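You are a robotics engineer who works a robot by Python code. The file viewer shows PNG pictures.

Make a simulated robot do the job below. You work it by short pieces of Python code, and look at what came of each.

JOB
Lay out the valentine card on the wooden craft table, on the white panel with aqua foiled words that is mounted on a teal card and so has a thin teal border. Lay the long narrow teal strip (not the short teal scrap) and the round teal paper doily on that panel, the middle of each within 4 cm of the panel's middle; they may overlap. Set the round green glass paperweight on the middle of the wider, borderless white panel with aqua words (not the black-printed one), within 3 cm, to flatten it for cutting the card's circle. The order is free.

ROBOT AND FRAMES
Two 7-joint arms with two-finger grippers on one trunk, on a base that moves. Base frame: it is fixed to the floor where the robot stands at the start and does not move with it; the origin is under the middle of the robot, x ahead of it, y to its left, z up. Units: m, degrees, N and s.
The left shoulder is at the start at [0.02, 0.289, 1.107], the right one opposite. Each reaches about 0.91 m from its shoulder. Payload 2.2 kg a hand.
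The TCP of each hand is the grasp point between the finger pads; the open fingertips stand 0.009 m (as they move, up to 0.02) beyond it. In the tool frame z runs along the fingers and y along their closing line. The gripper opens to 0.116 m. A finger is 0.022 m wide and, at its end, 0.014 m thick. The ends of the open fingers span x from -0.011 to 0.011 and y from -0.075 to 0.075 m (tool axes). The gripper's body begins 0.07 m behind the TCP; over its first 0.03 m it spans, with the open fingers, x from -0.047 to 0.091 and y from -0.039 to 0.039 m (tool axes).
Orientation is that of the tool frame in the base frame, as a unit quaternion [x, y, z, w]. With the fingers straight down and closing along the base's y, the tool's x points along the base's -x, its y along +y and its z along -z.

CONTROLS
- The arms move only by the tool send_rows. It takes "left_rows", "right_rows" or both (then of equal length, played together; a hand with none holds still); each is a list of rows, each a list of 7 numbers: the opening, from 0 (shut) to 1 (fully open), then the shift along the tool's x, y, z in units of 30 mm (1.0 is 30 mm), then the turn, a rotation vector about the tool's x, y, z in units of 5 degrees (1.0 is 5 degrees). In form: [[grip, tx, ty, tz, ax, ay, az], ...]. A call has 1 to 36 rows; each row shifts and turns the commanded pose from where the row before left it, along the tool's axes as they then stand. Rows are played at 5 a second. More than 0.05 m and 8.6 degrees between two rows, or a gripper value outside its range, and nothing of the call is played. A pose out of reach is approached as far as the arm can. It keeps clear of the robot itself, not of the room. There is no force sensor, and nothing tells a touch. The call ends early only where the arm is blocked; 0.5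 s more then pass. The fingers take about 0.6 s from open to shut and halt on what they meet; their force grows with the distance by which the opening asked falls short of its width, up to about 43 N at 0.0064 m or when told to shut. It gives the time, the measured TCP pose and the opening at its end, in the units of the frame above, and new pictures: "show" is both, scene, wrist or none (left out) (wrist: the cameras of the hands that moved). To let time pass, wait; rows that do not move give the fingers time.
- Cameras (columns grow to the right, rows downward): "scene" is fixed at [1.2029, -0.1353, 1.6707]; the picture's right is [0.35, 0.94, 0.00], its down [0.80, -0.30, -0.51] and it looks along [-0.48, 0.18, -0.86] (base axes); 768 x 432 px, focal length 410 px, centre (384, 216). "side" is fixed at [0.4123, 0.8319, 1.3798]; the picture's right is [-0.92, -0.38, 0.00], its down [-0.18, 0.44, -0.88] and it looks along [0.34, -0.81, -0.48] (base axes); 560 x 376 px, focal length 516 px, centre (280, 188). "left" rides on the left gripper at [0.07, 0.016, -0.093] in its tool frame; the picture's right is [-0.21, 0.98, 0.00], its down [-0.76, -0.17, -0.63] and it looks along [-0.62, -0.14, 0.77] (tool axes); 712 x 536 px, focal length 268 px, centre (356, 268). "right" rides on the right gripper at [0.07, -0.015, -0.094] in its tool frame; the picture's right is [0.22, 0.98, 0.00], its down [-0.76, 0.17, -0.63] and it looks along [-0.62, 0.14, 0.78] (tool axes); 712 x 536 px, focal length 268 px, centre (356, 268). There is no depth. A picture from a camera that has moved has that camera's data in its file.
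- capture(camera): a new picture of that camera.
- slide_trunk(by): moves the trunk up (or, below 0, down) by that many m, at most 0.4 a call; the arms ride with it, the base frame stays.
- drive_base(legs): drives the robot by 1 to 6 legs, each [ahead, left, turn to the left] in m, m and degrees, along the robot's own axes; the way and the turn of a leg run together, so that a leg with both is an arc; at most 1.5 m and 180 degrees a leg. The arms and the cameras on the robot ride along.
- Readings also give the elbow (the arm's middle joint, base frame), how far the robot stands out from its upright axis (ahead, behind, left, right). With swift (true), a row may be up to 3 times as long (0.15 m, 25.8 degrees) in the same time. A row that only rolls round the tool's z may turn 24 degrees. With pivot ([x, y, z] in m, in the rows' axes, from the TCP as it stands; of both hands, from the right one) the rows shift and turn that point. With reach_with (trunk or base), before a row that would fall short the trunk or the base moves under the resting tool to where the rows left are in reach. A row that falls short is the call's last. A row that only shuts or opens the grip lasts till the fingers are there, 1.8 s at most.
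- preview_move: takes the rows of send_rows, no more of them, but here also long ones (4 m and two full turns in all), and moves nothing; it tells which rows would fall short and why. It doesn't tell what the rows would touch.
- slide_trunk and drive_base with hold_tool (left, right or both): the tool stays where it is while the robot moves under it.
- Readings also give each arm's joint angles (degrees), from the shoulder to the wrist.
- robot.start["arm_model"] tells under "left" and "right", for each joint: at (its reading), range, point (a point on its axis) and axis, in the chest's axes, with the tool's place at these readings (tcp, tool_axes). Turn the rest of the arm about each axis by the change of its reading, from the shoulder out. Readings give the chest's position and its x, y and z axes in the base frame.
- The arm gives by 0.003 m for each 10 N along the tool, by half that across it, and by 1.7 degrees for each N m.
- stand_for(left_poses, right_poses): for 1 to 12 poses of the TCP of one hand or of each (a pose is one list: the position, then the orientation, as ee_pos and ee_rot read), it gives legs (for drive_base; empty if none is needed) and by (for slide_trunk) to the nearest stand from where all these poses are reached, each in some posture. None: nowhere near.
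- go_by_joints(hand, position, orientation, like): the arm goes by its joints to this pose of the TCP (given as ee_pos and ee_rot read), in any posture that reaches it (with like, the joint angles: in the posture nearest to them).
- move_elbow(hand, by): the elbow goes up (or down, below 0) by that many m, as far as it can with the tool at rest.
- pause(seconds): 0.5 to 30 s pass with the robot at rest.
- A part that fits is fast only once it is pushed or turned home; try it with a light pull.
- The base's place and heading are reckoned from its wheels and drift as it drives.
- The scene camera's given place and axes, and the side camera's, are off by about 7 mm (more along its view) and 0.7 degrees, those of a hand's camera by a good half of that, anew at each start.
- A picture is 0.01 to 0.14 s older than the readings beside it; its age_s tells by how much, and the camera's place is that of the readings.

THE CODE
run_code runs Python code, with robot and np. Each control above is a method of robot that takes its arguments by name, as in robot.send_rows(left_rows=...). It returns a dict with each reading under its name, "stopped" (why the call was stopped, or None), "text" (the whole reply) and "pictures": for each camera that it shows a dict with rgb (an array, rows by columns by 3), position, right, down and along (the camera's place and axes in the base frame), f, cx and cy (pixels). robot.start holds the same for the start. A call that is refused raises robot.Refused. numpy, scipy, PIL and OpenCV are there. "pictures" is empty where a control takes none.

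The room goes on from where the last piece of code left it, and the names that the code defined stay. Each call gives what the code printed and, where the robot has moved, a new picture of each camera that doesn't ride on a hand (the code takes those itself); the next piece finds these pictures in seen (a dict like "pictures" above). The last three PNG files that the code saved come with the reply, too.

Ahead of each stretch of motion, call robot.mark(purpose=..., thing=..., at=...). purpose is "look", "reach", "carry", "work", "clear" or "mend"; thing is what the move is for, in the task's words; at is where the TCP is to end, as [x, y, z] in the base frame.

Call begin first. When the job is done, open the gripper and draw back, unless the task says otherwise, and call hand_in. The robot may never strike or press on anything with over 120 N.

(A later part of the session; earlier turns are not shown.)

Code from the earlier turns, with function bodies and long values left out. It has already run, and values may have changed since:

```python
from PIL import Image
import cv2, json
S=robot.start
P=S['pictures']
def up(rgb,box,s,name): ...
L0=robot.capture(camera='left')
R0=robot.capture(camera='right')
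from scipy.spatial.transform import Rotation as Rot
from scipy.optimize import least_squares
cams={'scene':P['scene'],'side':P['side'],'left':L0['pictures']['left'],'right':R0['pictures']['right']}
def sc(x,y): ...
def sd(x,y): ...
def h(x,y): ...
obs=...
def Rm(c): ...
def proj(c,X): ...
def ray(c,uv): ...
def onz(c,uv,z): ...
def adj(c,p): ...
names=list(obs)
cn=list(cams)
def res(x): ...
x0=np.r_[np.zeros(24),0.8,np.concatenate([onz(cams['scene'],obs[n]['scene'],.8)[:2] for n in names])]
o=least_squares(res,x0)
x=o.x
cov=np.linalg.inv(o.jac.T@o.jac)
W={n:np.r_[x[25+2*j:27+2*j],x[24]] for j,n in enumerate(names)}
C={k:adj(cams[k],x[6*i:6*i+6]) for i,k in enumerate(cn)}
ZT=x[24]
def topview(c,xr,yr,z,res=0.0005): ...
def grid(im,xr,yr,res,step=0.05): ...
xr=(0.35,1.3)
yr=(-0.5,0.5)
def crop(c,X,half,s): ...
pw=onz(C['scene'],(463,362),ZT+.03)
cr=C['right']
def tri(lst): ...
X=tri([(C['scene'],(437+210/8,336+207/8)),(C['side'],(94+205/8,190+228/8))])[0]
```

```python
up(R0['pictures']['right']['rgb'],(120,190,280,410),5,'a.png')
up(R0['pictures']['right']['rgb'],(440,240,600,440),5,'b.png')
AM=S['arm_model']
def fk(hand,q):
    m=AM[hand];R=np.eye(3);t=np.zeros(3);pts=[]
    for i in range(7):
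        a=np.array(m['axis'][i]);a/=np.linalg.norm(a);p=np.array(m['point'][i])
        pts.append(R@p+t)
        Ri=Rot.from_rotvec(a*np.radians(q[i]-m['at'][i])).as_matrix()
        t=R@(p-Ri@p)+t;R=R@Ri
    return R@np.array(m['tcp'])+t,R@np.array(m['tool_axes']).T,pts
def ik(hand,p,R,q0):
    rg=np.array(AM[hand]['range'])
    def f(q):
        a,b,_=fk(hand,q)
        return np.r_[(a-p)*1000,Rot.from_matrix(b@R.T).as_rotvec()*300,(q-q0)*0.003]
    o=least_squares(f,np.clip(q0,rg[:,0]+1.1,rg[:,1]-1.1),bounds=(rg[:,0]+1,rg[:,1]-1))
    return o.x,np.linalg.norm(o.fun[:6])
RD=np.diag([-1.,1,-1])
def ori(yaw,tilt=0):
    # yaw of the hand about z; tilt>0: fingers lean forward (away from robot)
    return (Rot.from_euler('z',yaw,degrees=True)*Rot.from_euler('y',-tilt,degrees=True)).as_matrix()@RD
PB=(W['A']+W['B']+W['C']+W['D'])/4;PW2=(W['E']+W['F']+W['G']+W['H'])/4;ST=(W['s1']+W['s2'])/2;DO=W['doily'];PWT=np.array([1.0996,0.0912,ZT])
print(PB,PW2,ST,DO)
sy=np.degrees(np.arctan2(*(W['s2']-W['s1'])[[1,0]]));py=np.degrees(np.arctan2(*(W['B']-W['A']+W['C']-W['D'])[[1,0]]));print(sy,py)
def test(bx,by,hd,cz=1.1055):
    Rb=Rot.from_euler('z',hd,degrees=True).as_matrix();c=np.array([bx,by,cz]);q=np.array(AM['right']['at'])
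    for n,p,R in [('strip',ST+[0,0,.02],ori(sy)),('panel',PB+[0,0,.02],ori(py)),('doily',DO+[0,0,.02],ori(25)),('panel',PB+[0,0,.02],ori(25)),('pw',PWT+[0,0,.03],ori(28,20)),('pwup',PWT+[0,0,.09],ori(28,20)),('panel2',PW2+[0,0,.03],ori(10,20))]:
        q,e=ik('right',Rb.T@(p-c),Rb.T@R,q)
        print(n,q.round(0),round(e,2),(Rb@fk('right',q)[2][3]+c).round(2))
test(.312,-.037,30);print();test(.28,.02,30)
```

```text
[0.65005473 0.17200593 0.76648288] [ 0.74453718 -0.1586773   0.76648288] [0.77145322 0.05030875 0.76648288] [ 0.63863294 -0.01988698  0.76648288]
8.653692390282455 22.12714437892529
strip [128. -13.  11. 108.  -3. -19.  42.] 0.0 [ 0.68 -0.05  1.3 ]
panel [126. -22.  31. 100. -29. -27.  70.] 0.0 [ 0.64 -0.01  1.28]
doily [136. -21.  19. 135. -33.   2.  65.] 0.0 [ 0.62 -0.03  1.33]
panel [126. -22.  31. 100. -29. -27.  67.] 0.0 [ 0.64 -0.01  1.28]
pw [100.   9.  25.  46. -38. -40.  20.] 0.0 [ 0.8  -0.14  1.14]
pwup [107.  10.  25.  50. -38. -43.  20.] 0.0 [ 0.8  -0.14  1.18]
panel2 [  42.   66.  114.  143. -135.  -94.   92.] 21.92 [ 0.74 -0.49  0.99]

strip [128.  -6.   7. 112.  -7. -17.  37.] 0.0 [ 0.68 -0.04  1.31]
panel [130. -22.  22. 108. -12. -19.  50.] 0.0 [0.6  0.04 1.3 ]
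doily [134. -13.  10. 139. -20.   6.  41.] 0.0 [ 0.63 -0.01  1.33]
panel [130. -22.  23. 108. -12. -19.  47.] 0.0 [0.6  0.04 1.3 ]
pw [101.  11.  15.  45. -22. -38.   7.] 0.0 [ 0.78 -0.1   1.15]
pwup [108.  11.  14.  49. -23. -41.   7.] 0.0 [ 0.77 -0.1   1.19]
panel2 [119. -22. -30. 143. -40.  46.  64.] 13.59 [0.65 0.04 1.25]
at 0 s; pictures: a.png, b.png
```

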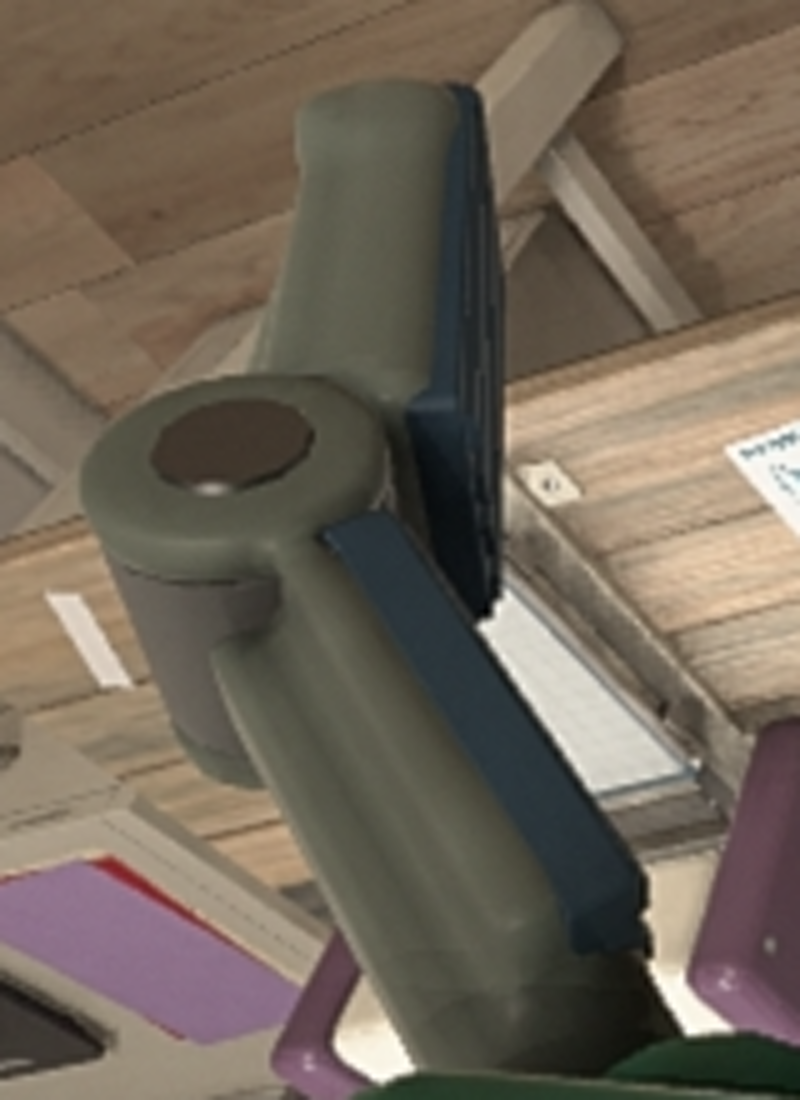

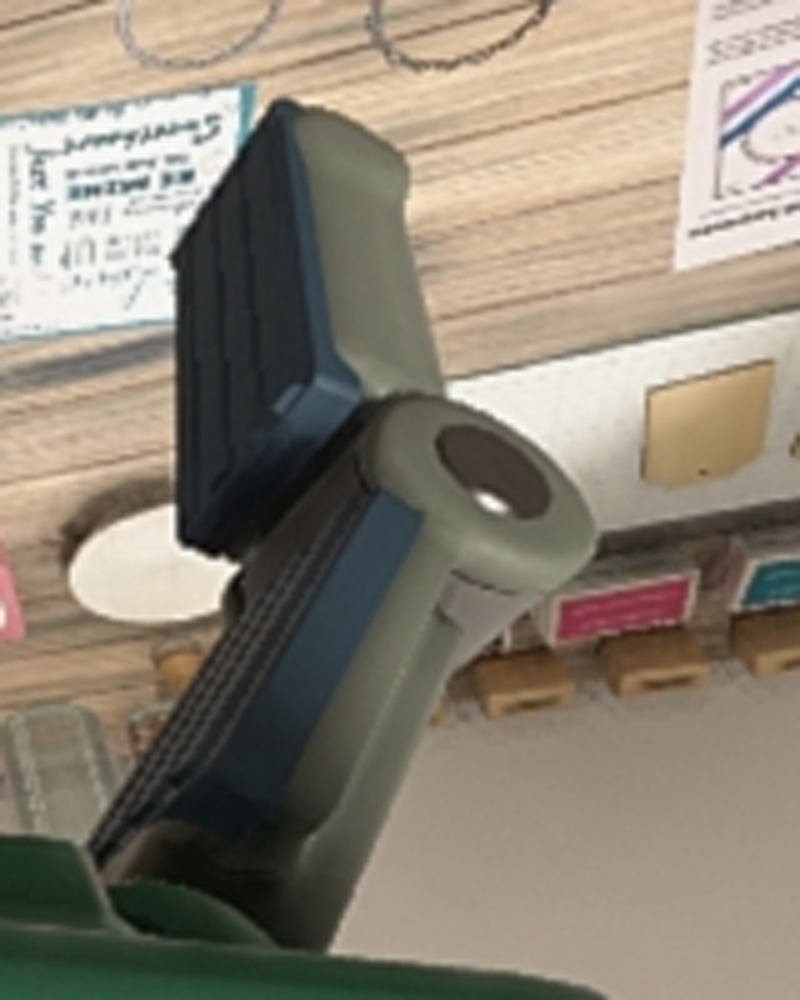

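```python
def Q(R): return [float(v) for v in Rot.from_matrix(R).as_quat()]
def pose(p,R): return [float(v) for v in p]+Q(R)
poses=[pose(ST+[0,0,.02],ori(sy)),pose(PB+[0,0,.02],ori(py)),pose(DO+[0,0,.02],ori(20)),pose(PWT+[0,0,.03],ori(20,20)),pose(PWT+[0,0,.09],ori(20,20)),pose(PW2+[0,0,.03],ori(20,20))]
r=robot.stand_for(right_poses=poses);print(r['text'])
nn=np.array([0.862,0.507]);tt=np.array([-0.507,0.862])
def test(n,t,hd,cz=1.1055,tilt=22,y1=20,y2=30):
    bx,by=n*nn+t*tt;print('base',round(bx,3),round(by,3),hd,cz)
    Rb=Rot.from_euler('z',hd,degrees=True).as_matrix();c=np.array([bx,by,cz]);q0=np.array([140,15,20,100,-10,-40,30.])
    for n,p,R in [('strip',ST+[0,0,.02],ori(sy)),('panel',PB+[0,0,.02],ori(py)),('doily',DO+[0,0,.02],ori(20)),('doilyup',DO+[0,0,.08],ori(20)),('pw',PWT+[0,0,.03],ori(y1,tilt)),('pwup',PWT+[0,0,.09],ori(y1,tilt)),('panel2',PW2+[0,0,.03],ori(y2,tilt)),('panel2up',PW2+[0,0,.10],ori(y2,tilt))]:
        q,e=ik('right',Rb.T@(p-c),Rb.T@R,q0)
        print('  ',n,q.round(0),round(e,2),(Rb@fk('right',q)[2][3]+c).round(2))
test(.24,0.0,35);test(.23,0.03,40);test(.24,0.0,35,1.17,25)
```

```text
legs: [[0.3, 0.15, 0.0], [0.0, 0.0, 60.0]]
by: 0.2
base 0.207 0.122 35 1.1055
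   strip [130.  14.  -6. 115. -17. -15.  29.] 0.0 [ 0.67 -0.01  1.31]
   panel [131.  -7.   9. 121. -11. -10.  35.] 0.0 [0.6  0.1  1.32]
   doily [133.   9. -12. 142. -17.   9.  17.] 0.0 [0.65 0.   1.33]
   doilyup [149.  23.  -8. 143. -80. -16.  76.] 8.8 [ 0.63 -0.11  1.38]
   pw [101.  26.  12.  44. -22. -36.   4.] 0.0 [ 0.74 -0.04  1.14]
   pwup [109.  26.  10.  48. -23. -40.   5.] 0.0 [ 0.74 -0.05  1.18]
   panel2 [146.  37. -41. 135. -42.  24.  -6.] 0.0 [ 0.66 -0.2   1.33]
   panel2up [164.  33. -46. 138. -46.  10.  -4.] 0.0 [ 0.59 -0.22  1.38]
base 0.183 0.142 40 1.1055
   strip [133.  21. -13. 116. -19. -14.  26.] 0.0 [ 0.68 -0.    1.31]
   panel [131.  -0.   2. 125. -12.  -6.  31.] 0.0 [0.6  0.12 1.32]
   doily [135.  17. -22. 143. -21.  11.  13.] 0.0 [0.66 0.01 1.33]
   doilyup [153.  26. -22. 143. -74. -11.  63.] 12.89 [ 0.62 -0.09  1.38]
   pw [103.  35.  11.  46. -22. -35.   1.] 0.0 [ 0.74 -0.03  1.15]
   pwup [111.  35.   8.  50. -24. -39.   2.] 0.0 [ 0.74 -0.04  1.19]
   panel2 [154.  43. -53. 132. -52.  21.  -2.] 0.0 [ 0.65 -0.19  1.33]
   panel2up [169.  35. -59. 135. -73.  11.  18.] 0.0 [ 0.58 -0.2   1.38]
base 0.207 0.122 35 1.17
   strip [120.  13.  -5. 110. -16.  -9.  28.] 0.0 [0.7  0.01 1.32]
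   panel [120.  -9.   6. 116.  -9.  -4.  33.] 0.0 [0.62 0.13 1.33]
   doily [120.  10. -10. 136. -14.  17.  15.] 0.0 [0.69 0.03 1.32]
   doilyup [132.   9. -12. 141. -17.  10.  17.] 0.0 [0.66 0.   1.39]
   pw [ 93.  25.  15.  40. -21. -29.   3.] 0.0 [ 0.74 -0.04  1.16]
   pwup [102.  26.  11.  48. -23. -30.   6.] 0.0 [ 0.74 -0.05  1.21]
   panel2 [131.  42. -34. 130. -38.  36. -11.] 0.0 [ 0.71 -0.2   1.32]
   panel2up [147.  37. -43. 136. -42.  27.  -7.] 0.0 [ 0.66 -0.2   1.39]
at 0 s; pictures: scene, side
```

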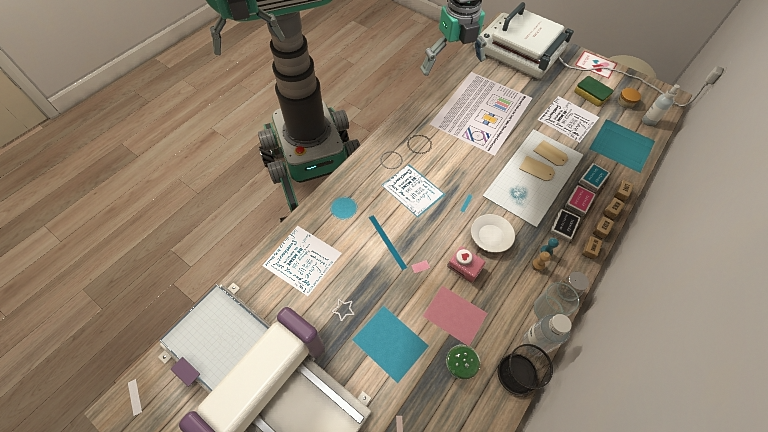

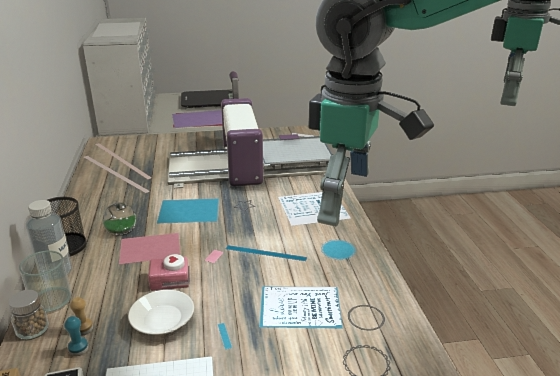

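```python
def T(r,hand='right'): return np.array(r[hand+'_ee_pos']),Rot.from_quat(r[hand+'_ee_rot']).as_matrix()
p0,Rr0=T(S)
c=R0['pictures']['right']
camT=dict(position=Rr0.T@(c['position']-p0),right=Rr0.T@c['right'],down=Rr0.T@c['down'],along=Rr0.T@c['along'],f=c['f'],cx=c['cx'],cy=c['cy'])
print(camT)
for sx in(1,-1):
    for s in(-1,1): print(sx,s,proj(camT,[sx*.011,s*.057,.009]).round(1))
def onplane(c,uv,ax,val):
    d=ray(c,uv);return c['position']+d*(val-c['position'][ax])/d[ax]
for n,uv,xx in[('Ltip',(215.6,208),.011),('Rtip',(496,260),.011),('Rtip far',(474.6,292),-.011),('Ljoint',(120+233/5,190+445/5),.0125),('Rjoint',(440+493/5,240+470/5),.0125),('Lpadtop',(120+455/5,190+400/5),.011),('Rpadtop',(440+315/5,240+378/5),.011)]:
    print(n,onplane(camT,uv,0,xx).round(4))
test(.168,-.046,30,tilt=20,y1=20,y2=40);test(.268,-.046,30,tilt=20,y1=20,y2=40)
```

```text
{'position': array([ 0.0681, -0.0169, -0.0935]), 'right': array([2.152e-01, 9.765e-01, 3.000e-04]), 'down': array([-0.7556,  0.1667, -0.6334]), 'along': array([-0.6186,  0.1361,  0.7738]), 'f': 268.0, 'cx': 356.0, 'cy': 268.0}
1 -1 [229.8 198.1]
1 1 [484.8 247.7]
-1 -1 [233.4 242.2]
-1 1 [462.9 281.9]
Ltip [ 0.011  -0.0588 -0.0005]
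Rtip [0.011  0.0588 0.0001]
Rtip far [-0.011   0.0611  0.0025]
Ljoint [ 0.0125 -0.0548 -0.0417]
Rjoint [ 0.0125  0.0543 -0.0413]
Lpadtop [ 0.011  -0.047  -0.0342]
Rpadtop [ 0.011   0.0462 -0.034 ]
base 0.168 0.046 30 1.1055
   strip [122.   6.   5.  95. -17. -29.  33.] 0.0 [ 0.63 -0.07  1.27]
   panel [124. -11.  15.  99. -14. -26.  38.] 0.0 [0.56 0.03 1.28]
   doily [131.   2.   1. 126. -17.  -6.  26.] 0.0 [ 0.59 -0.06  1.32]
   doilyup [142.   4.   2. 128. -19. -14.  28.] 0.0 [ 0.56 -0.1   1.37]
   pw [ 85.   9.  -2.  10.   2. -50.   0.] 51.41 [ 0.66 -0.07  1.05]
   pwup [ 90.   9.  -3.  10.   3. -56.   0.] 45.06 [ 0.67 -0.07  1.08]
   panel2 [138.  29. -19. 125. -39.  11.  -4.] 0.0 [ 0.62 -0.24  1.32]
   panel2up [152.  30. -21. 128. -43.  -1.  -2.] 0.0 [ 0.57 -0.28  1.37]
base 0.254 0.096 30 1.1055
   strip [129.   4.   1. 116. -14. -14.  33.] 0.0 [ 0.68 -0.02  1.31]
   panel [132. -16.  16. 118.  -8. -12.  39.] 0.0 [0.6  0.09 1.32]
   doily [132.  -5.  -3. 143. -28.  12.  39.] 0.55 [0.65 0.02 1.33]
   doilyup [  57.   65.  113.  143. -102.  -97.   85.] 15.41 [ 0.71 -0.34  1.02]
   pw [102.  17.  12.  48. -22. -36.   9.] 0.0 [ 0.76 -0.06  1.15]
   pwup [110.  17.  11.  51. -23. -40.  10.] 0.0 [ 0.76 -0.06  1.2 ]
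   panel2 [141.  30. -31. 139. -40.  24. -13.] 0.0 [ 0.7  -0.21  1.33]
   panel2up [159.  28. -35. 142. -45.  11.  -8.] 0.0 [ 0.62 -0.24  1.39]
at 0 s; pictures: none, as the robot has not moved
```

```python
cs=C['scene']
for n,uv in [('tipR',(150,218)),('jointR',(143,125)),('baseR',(170,75)),('tipL',(408,160)),('jointL',(372,78)),('baseL',(315,45))]:
    X=onplane(cs,(180+uv[0]/4,uv[1]/4),0,p0[0]+.011);print(n,(Rr0.T@(X-p0)).round(4))
def pair(a,b):
    def f(v): return np.r_[proj(camT,[v[0],v[1],v[2]])-a,proj(camT,[-v[0],v[1],v[2]])-b]
    o=least_squares(f,[.011,.05,0]);return o.x.round(4),o.fun.round(1)
g=lambda x,y:np.array([440+x/5,240+y/5]);gl=lambda x,y:np.array([120+x/5,190+y/5])
print(pair(g(280,100),g(173,260)),pair(g(315,378),g(183,545)),pair(gl(455,400),gl(490,615)),pair(gl(478,90),gl(503,300)))
up(P['scene']['rgb'],(200,0,300,65),12,'a.png')
up(P['scene']['rgb'],(410,0,500,85),12,'b.png')
up(R0['pictures']['right']['rgb'],(590,380,712,500),8,'c.png')
```

```text
tipR [-0.011  -0.0669  0.0028]
jointR [-0.011  -0.0531 -0.0483]
baseR [-0.011  -0.0323 -0.0706]
tipL [-0.011   0.0717  0.003 ]
jointL [-0.011   0.0633 -0.047 ]
baseL [-0.011   0.0397 -0.0703]
(array([0.0101, 0.0601, 0.0015]), array([ 0.3,  0.2, -0.3, -0.2])) (array([ 0.0097,  0.0478, -0.0329]), array([ 0.7,  0.6, -0.7, -0.6])) (array([ 0.0097, -0.0477, -0.0329]), array([ 0.1, -0. , -0.1,  0. ])) (array([ 0.0101, -0.0595,  0.0009]), array([-0.1,  0. ,  0.1, -0. ]))
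at 0 s; pictures: a.png, b.png, c.png
```

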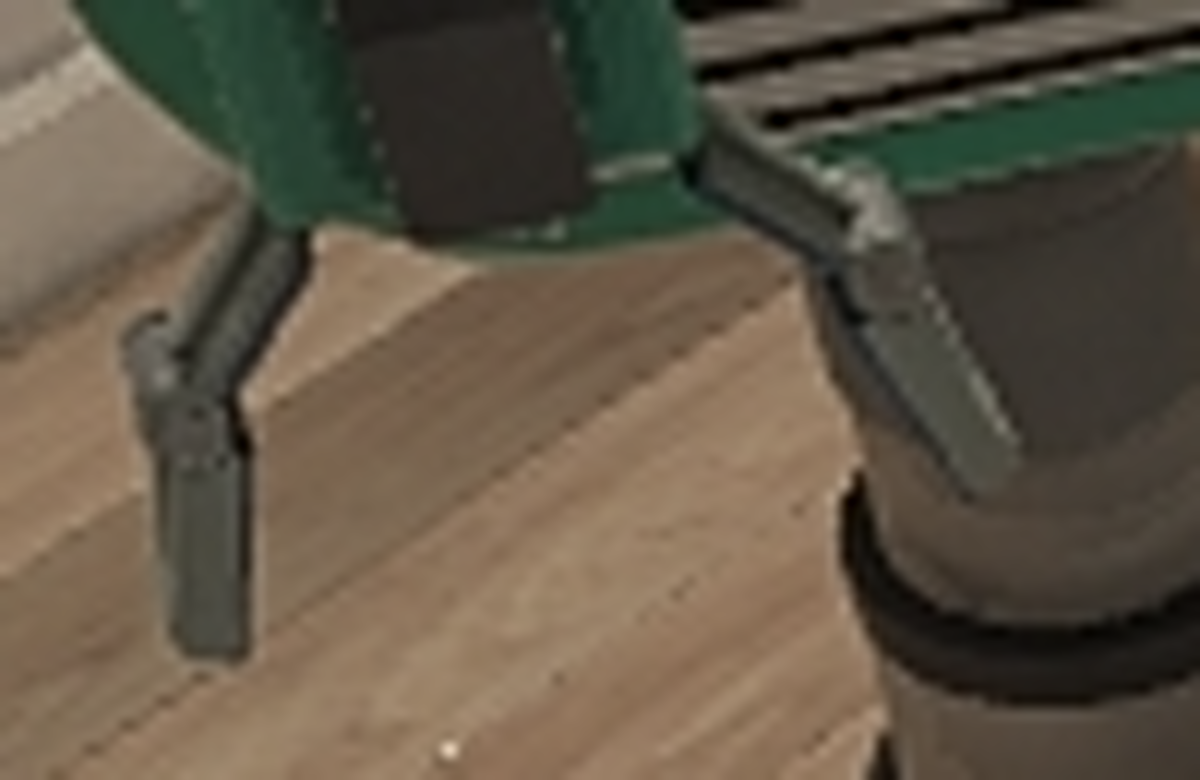

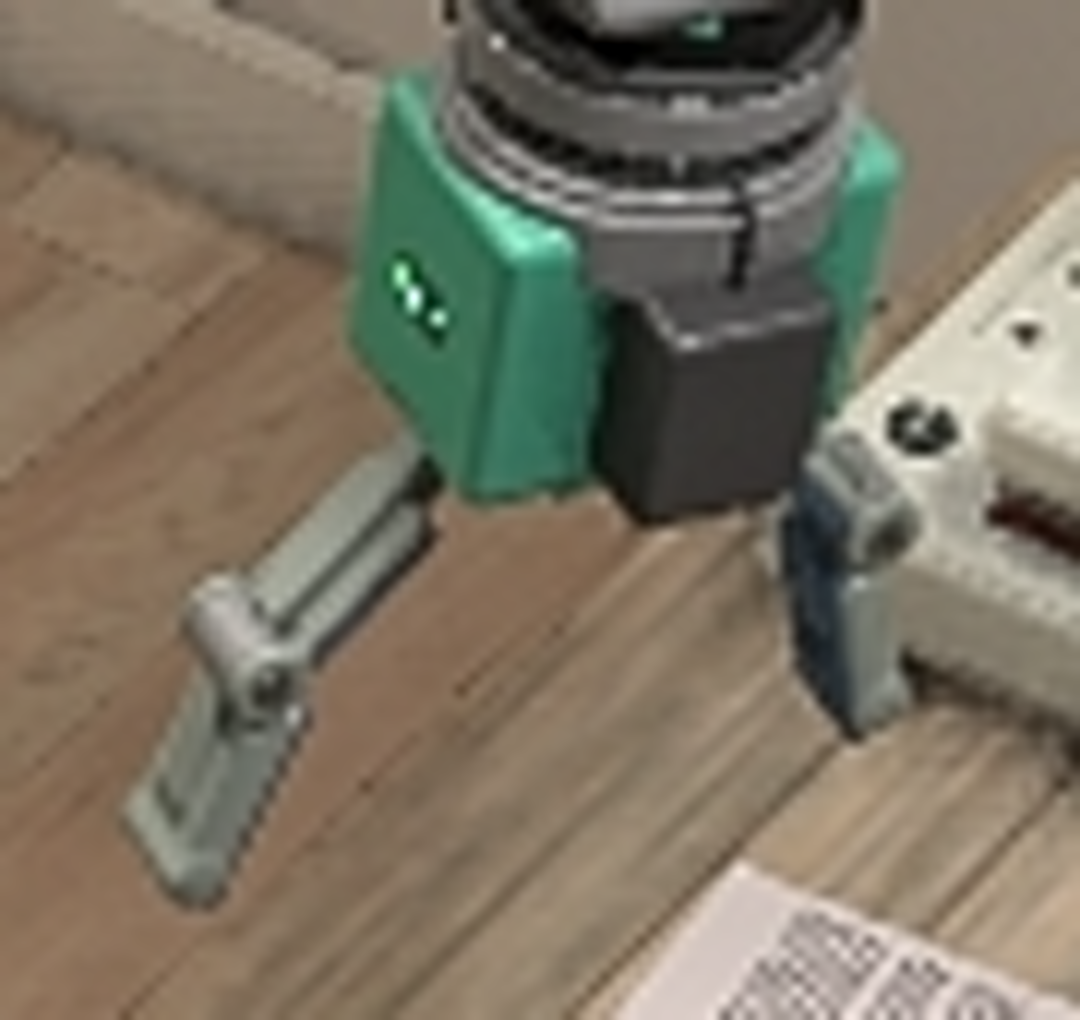

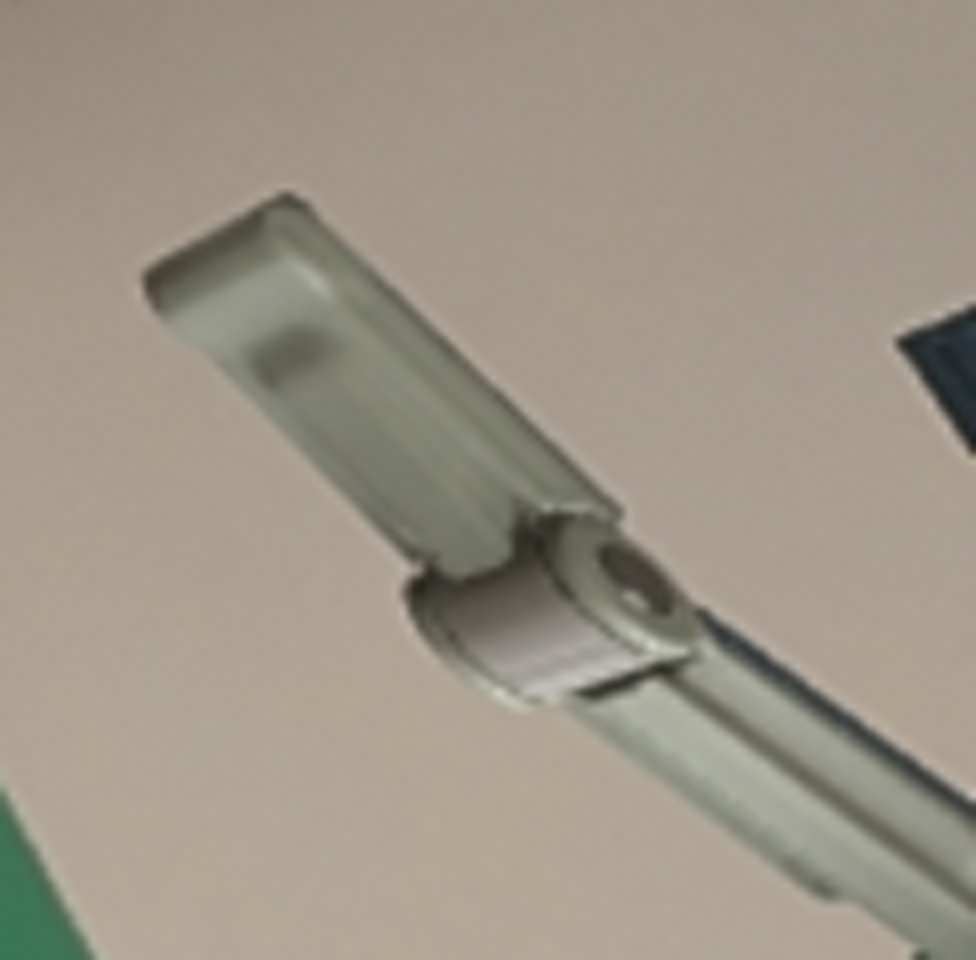

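```python
robot.mark(purpose='reach',thing='long narrow teal strip',at=[float(ST[0]),float(ST[1]),float(ZT+.02)])
r=robot.drive_base(legs=[[0.175,0.0,30.0]])
print(r['text'])
last=r
R1=robot.capture(camera='right')['pictures']['right'];L1=robot.capture(camera='left')['pictures']['left']
up(R1['rgb'],(0,0,712,536),2,'a.png')
```

```text
time: 2.2
left_ee_pos: [0.5061, 0.5646, 1.0705]
left_ee_rot: [-0.254, 0.967, -0.001, -0.001]
left_width: 0.1147
left_joint angles: [148.9, 0.8, 1.7, 85.1, -1.8, -63.8, 1.8]
left_elbow: [0.2233, 0.4165, 1.4026]
right_ee_pos: [0.5593, 0.122, 1.1053]
right_ee_rot: [-0.256, 0.967, -0.001, 0.0]
right_width: 0.114
right_joint angles: [169.6, 1.1, 28.2, 112.1, -6.9, -59.3, 31.2]
right_elbow: [0.4005, -0.1452, 1.461]
trunk travel left (down, up): [-0.25, 0.24]
robot x, y, heading: [0.1645, 0.0445, 29.6]
stands out: [0.602, 0.297, 0.36, 0.355]
chest position: [0.169, 0.0454, 1.1064]
chest axes: [[0.8699, 0.4933, -0.0039], [-0.4933, 0.8699, -0.0005], [0.0032, 0.0024, 1.0]]
at 2 s; pictures: scene, side, a.png
```

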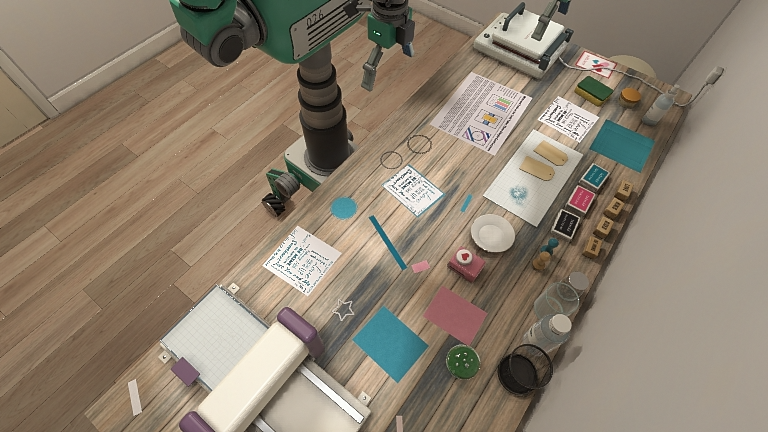

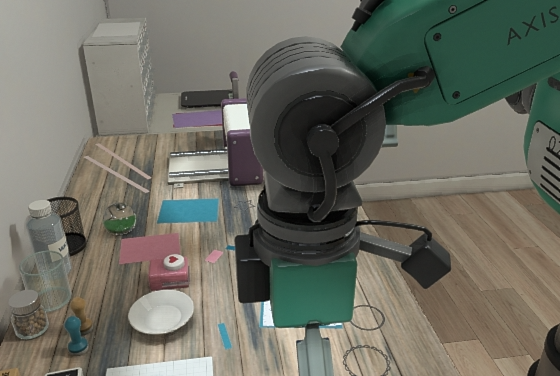

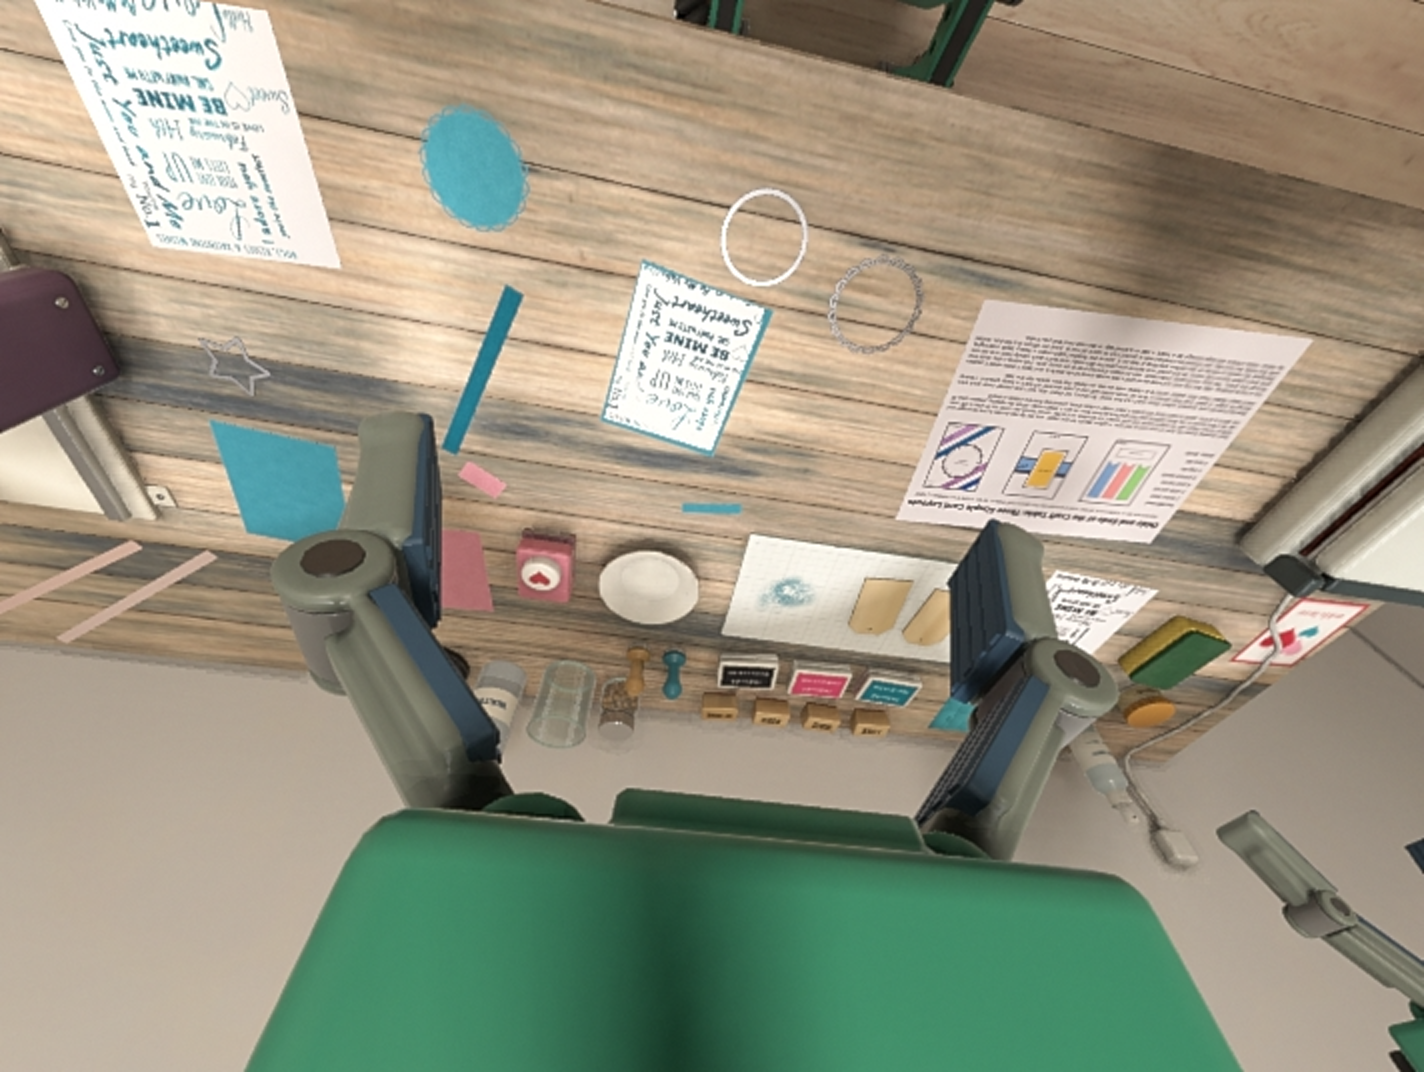

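```python
def camtool(c,r):
    p,R=T(r);return (R.T@(c['position']-p)).round(4),(R.T@Rm(c)).T.round(4)
print(camtool(R1,last))
for n,uv in dict(A=(773,309),B=(712,457),C=(601,420),D=(643,260),F=(342,268),G=(151,246),s1=(514,289),s2=(450,451),doily=(474,167),r1=(764,237),r2=(875,304),scrap=(712,509),m1=(749,534),i1=(897,519),i2=(985,300),t1=(336,447),t4=(210,420)).items():
    X=onz(R1,h(*uv),ZT);print(n,X.round(4),(X-W[n]).round(4))
xr=(0.5,0.9);yr=(-0.1,0.3)
Image.fromarray(grid(topview(R1,xr,yr,ZT,0.0004),xr,yr,0.0004)).save('a.png')
```

```text
(array([ 0.0713, -0.0154, -0.093 ]), array([[ 0.2132,  0.977 , -0.002 ],
       [-0.7576,  0.1641, -0.6319],
       [-0.617 ,  0.1363,  0.7751]]))
A [0.5665 0.1924 0.7665] [-0.0002 -0.0019  0.    ]
B [0.6959 0.2454 0.7665] [ 0.0011 -0.0018  0.    ]
C [0.7334 0.1473 0.7665] [ 0.     -0.0015  0.    ]
D [0.6062 0.0968 0.7665] [ 0.0008 -0.0008  0.    ]
F [ 0.7591 -0.0652  0.7665] [-0.0043  0.0007  0.    ]
G [ 0.8361 -0.1726  0.7665] [-0.0026 -0.0018  0.    ]
s1 [0.6872 0.0365 0.7665] [-0.002  -0.0013  0.    ]
s2 [0.8523 0.0619 0.7665] [-0.0014 -0.0009  0.    ]
doily [ 0.6366 -0.0211  0.7665] [-0.0021 -0.0012  0.    ]
r1 [0.5365 0.152  0.7665] [ 0.0012 -0.0022  0.    ]
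r2 [0.5115 0.248  0.7665] [ 0.0024 -0.0034  0.    ]
scrap [0.7403 0.2854 0.7665] [ 0.0024 -0.002   0.    ]
m1 [0.7385 0.3353 0.7665] [ 0.0036 -0.0014  0.    ]
i1 [0.6243 0.4331 0.7665] [ 0.0015 -0.0006  0.    ]
i2 [0.4535 0.3082 0.7665] [ 0.0027 -0.0007  0.    ]
t1 [ 0.9181 -0.0175  0.7665] [-0.0031 -0.0015  0.    ]
t4 [ 0.9643 -0.1094  0.7665] [-0.0032 -0.0027  0.    ]
at 2 s; pictures: a.png
```

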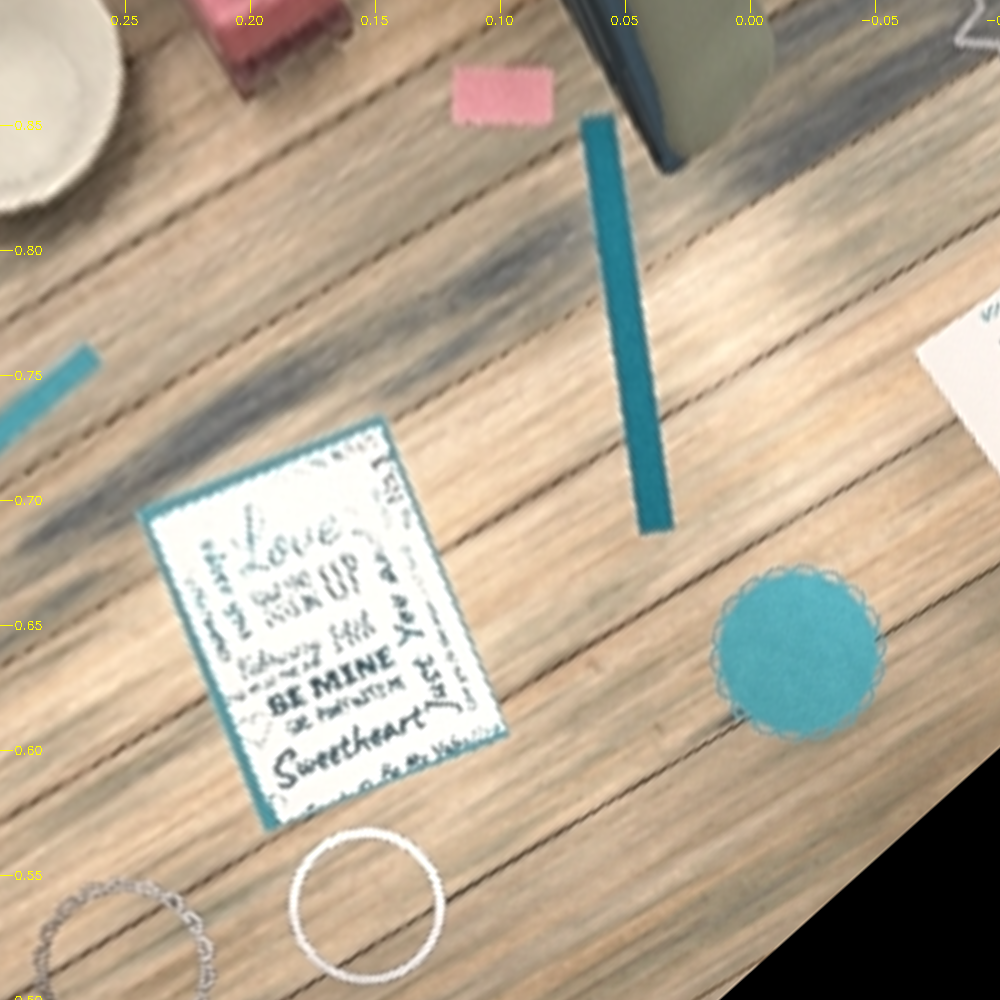

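```python
from scipy.spatial.transform import Slerp
WMAX=0.116
cmd=dict(p=np.array(last['right_ee_pos']),R=ori(29.6),g=1.0)
def mkrows(seq,start=None):
    s=start or cmd;p,R=s['p'],s['R'];rows=[]
    for (p2,R2,g) in seq:
        d=R.T@(p2-p);w=np.degrees(Rot.from_matrix(R.T@R2).as_rotvec())
        assert np.linalg.norm(d)<0.0499 and np.linalg.norm(w)<8.55,(d,w)
        rows.append([float(np.clip(g,0,1))]+[float(v) for v in d/.03]+[float(v) for v in w/5]);p,R=p2,R2
    return rows
def bez(pts,s):
    pts=[np.array(p,float) for p in pts]
    while len(pts)>1: pts=[a*(1-s)+b*s for a,b in zip(pts[:-1],pts[1:])]
    return pts[0]
def path(pts,R1,g1,n,start=None,ease=.6,rs=(0,1),gs=(0,1)):
    s0=start or cmd;pts=[s0['p']]+list(pts)
    ss=np.linspace(0,1,200);PP=np.array([bez(pts,s) for s in ss]);L=np.r_[0,np.cumsum(np.linalg.norm(np.diff(PP,axis=0),axis=1))]+1e-9*ss
    sl=Slerp([0,1],Rot.from_matrix([s0['R'],R1]));out=[]
    for i in range(1,n+1):
        t=i/n;u=(1-ease)*t+ease*(3*t*t-2*t**3)
        s=np.interp(u*L[-1],L,ss)
        a=np.clip((u-rs[0])/(rs[1]-rs[0]),0,1);b=np.clip((t-gs[0])/(gs[1]-gs[0]),0,1)
        out.append((bez(pts,s),sl(a).as_matrix(),s0['g']+(g1-s0['g'])*b))
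    return out
def endof(seq): return dict(p=seq[-1][0],R=seq[-1][1],g=seq[-1][2])
LOG=[]
def play(seq,**kw):
    global last,cmd
    r=robot.send_rows(right_rows=mkrows(seq),**kw);last=r;cmd=endof(seq)
    p,R=T(r)
    pf,Rf,_=fk('right',r['right_joint angles']);Rc=np.array(r['chest axes']).T
    print('t',r['time'],'stopped',r['stopped'],'cmd',cmd['p'].round(4),'meas',p,'drot',np.degrees(Rot.from_matrix(cmd['R'].T@R).as_rotvec()).round(2),'w',r['right_width'],'asked',round(cmd['g']*WMAX,4))
    print('  q',r['right_joint angles'],'fk',pf.round(4),'chest',r['chest position'])
    c=robot.capture(camera='right')['pictures']['right'];LOG.append((dict(cmd),r,c))
    return c
def mark(purpose,thing,at): robot.mark(purpose=purpose,thing=thing,at=[float(v) for v in at])
ST=np.array([0.770,0.0492,ZT])
seq=path([ST+[0,0,.17],ST+[0,0,.065]],ori(8.7),0.28,11)
print(robot.preview_move(right_rows=mkrows(seq))['text'])
```

```text
every row is in reach
at 2 s; pictures: scene, side
```

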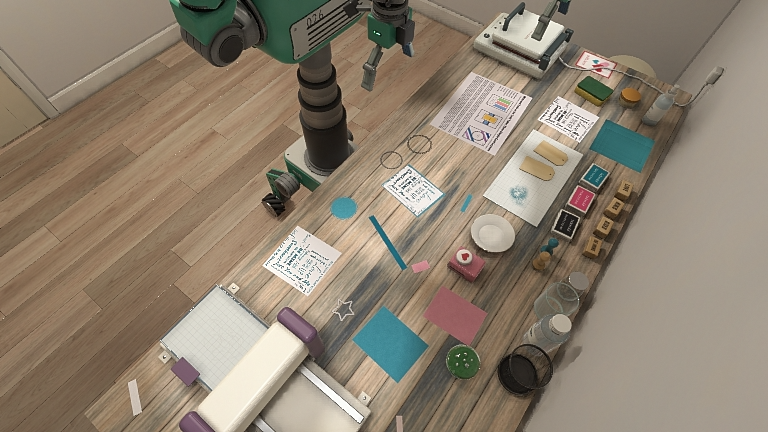

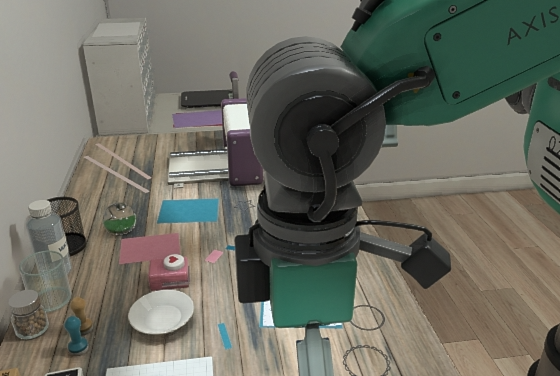

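```python
mark('reach','long narrow teal strip',ST+[0,0,.02])
c=play(seq);up(c['rgb'],(0,0,712,536),2,'a.png');print(camtool(c,last))
```

```text
t 5.4 stopped None cmd [0.77   0.0492 0.8315] meas [0.7667 0.0475 0.834 ] drot [-0.23 -0.02  0.1 ] w 0.0317 asked 0.0325
  q [129.5, 5.6, 4.4, 98.4, -13.1, -31.6, 30.6] fk [ 0.5194 -0.2943 -0.2675] chest [0.1692, 0.0469, 1.1051]
(array([ 0.0689, -0.0168, -0.0936]), array([[ 2.134e-01,  9.769e-01, -8.000e-04],
       [-7.573e-01,  1.649e-01, -6.318e-01],
       [-6.171e-01,  1.354e-01,  7.750e-01]]))
at 5 s; pictures: scene, side, a.png
```

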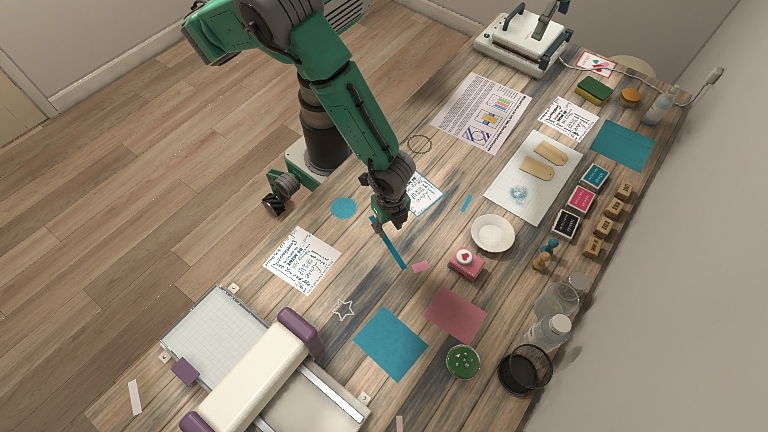

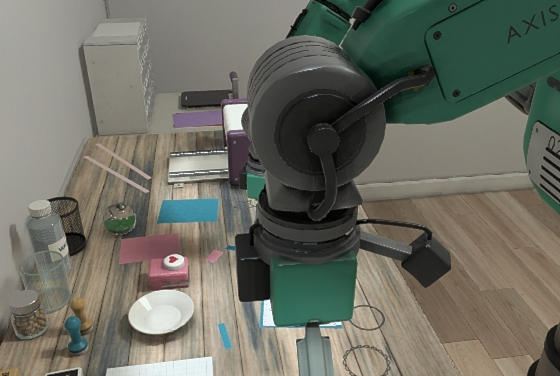

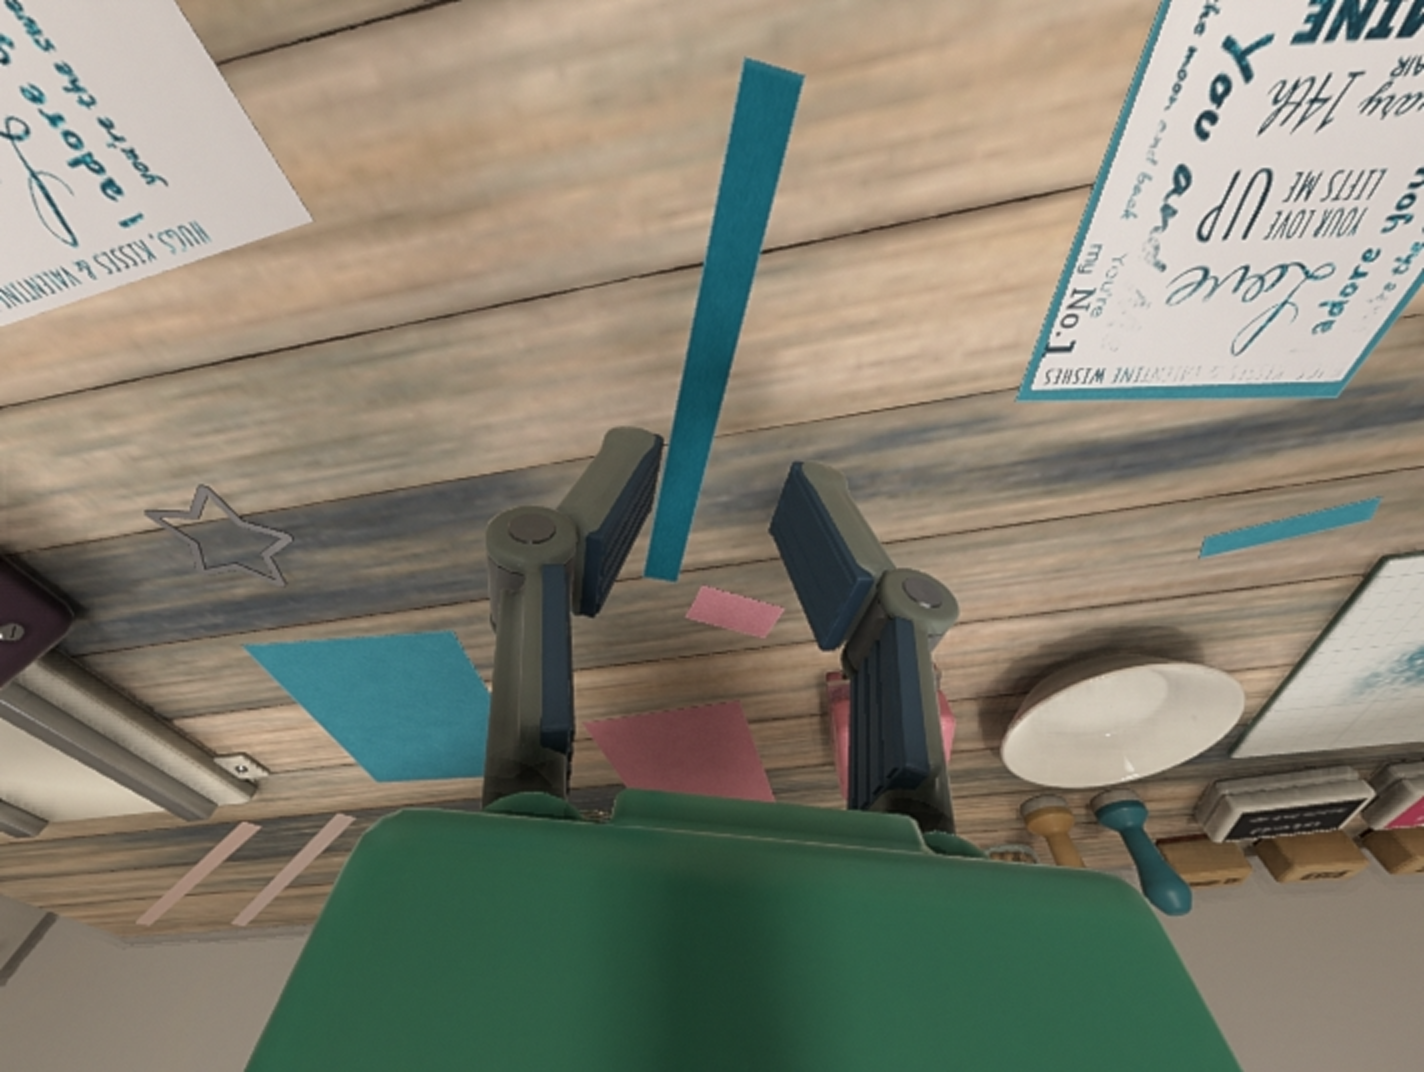

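```python
up(c['rgb'],(235,200,345,320),9,'a.png')
up(c['rgb'],(375,215,485,335),9,'b.png')
up(seen['scene']['rgb'],(355,185,425,255),14,'c.png')
```

```text
at 5 s; pictures: a.png, b.png, c.png
```

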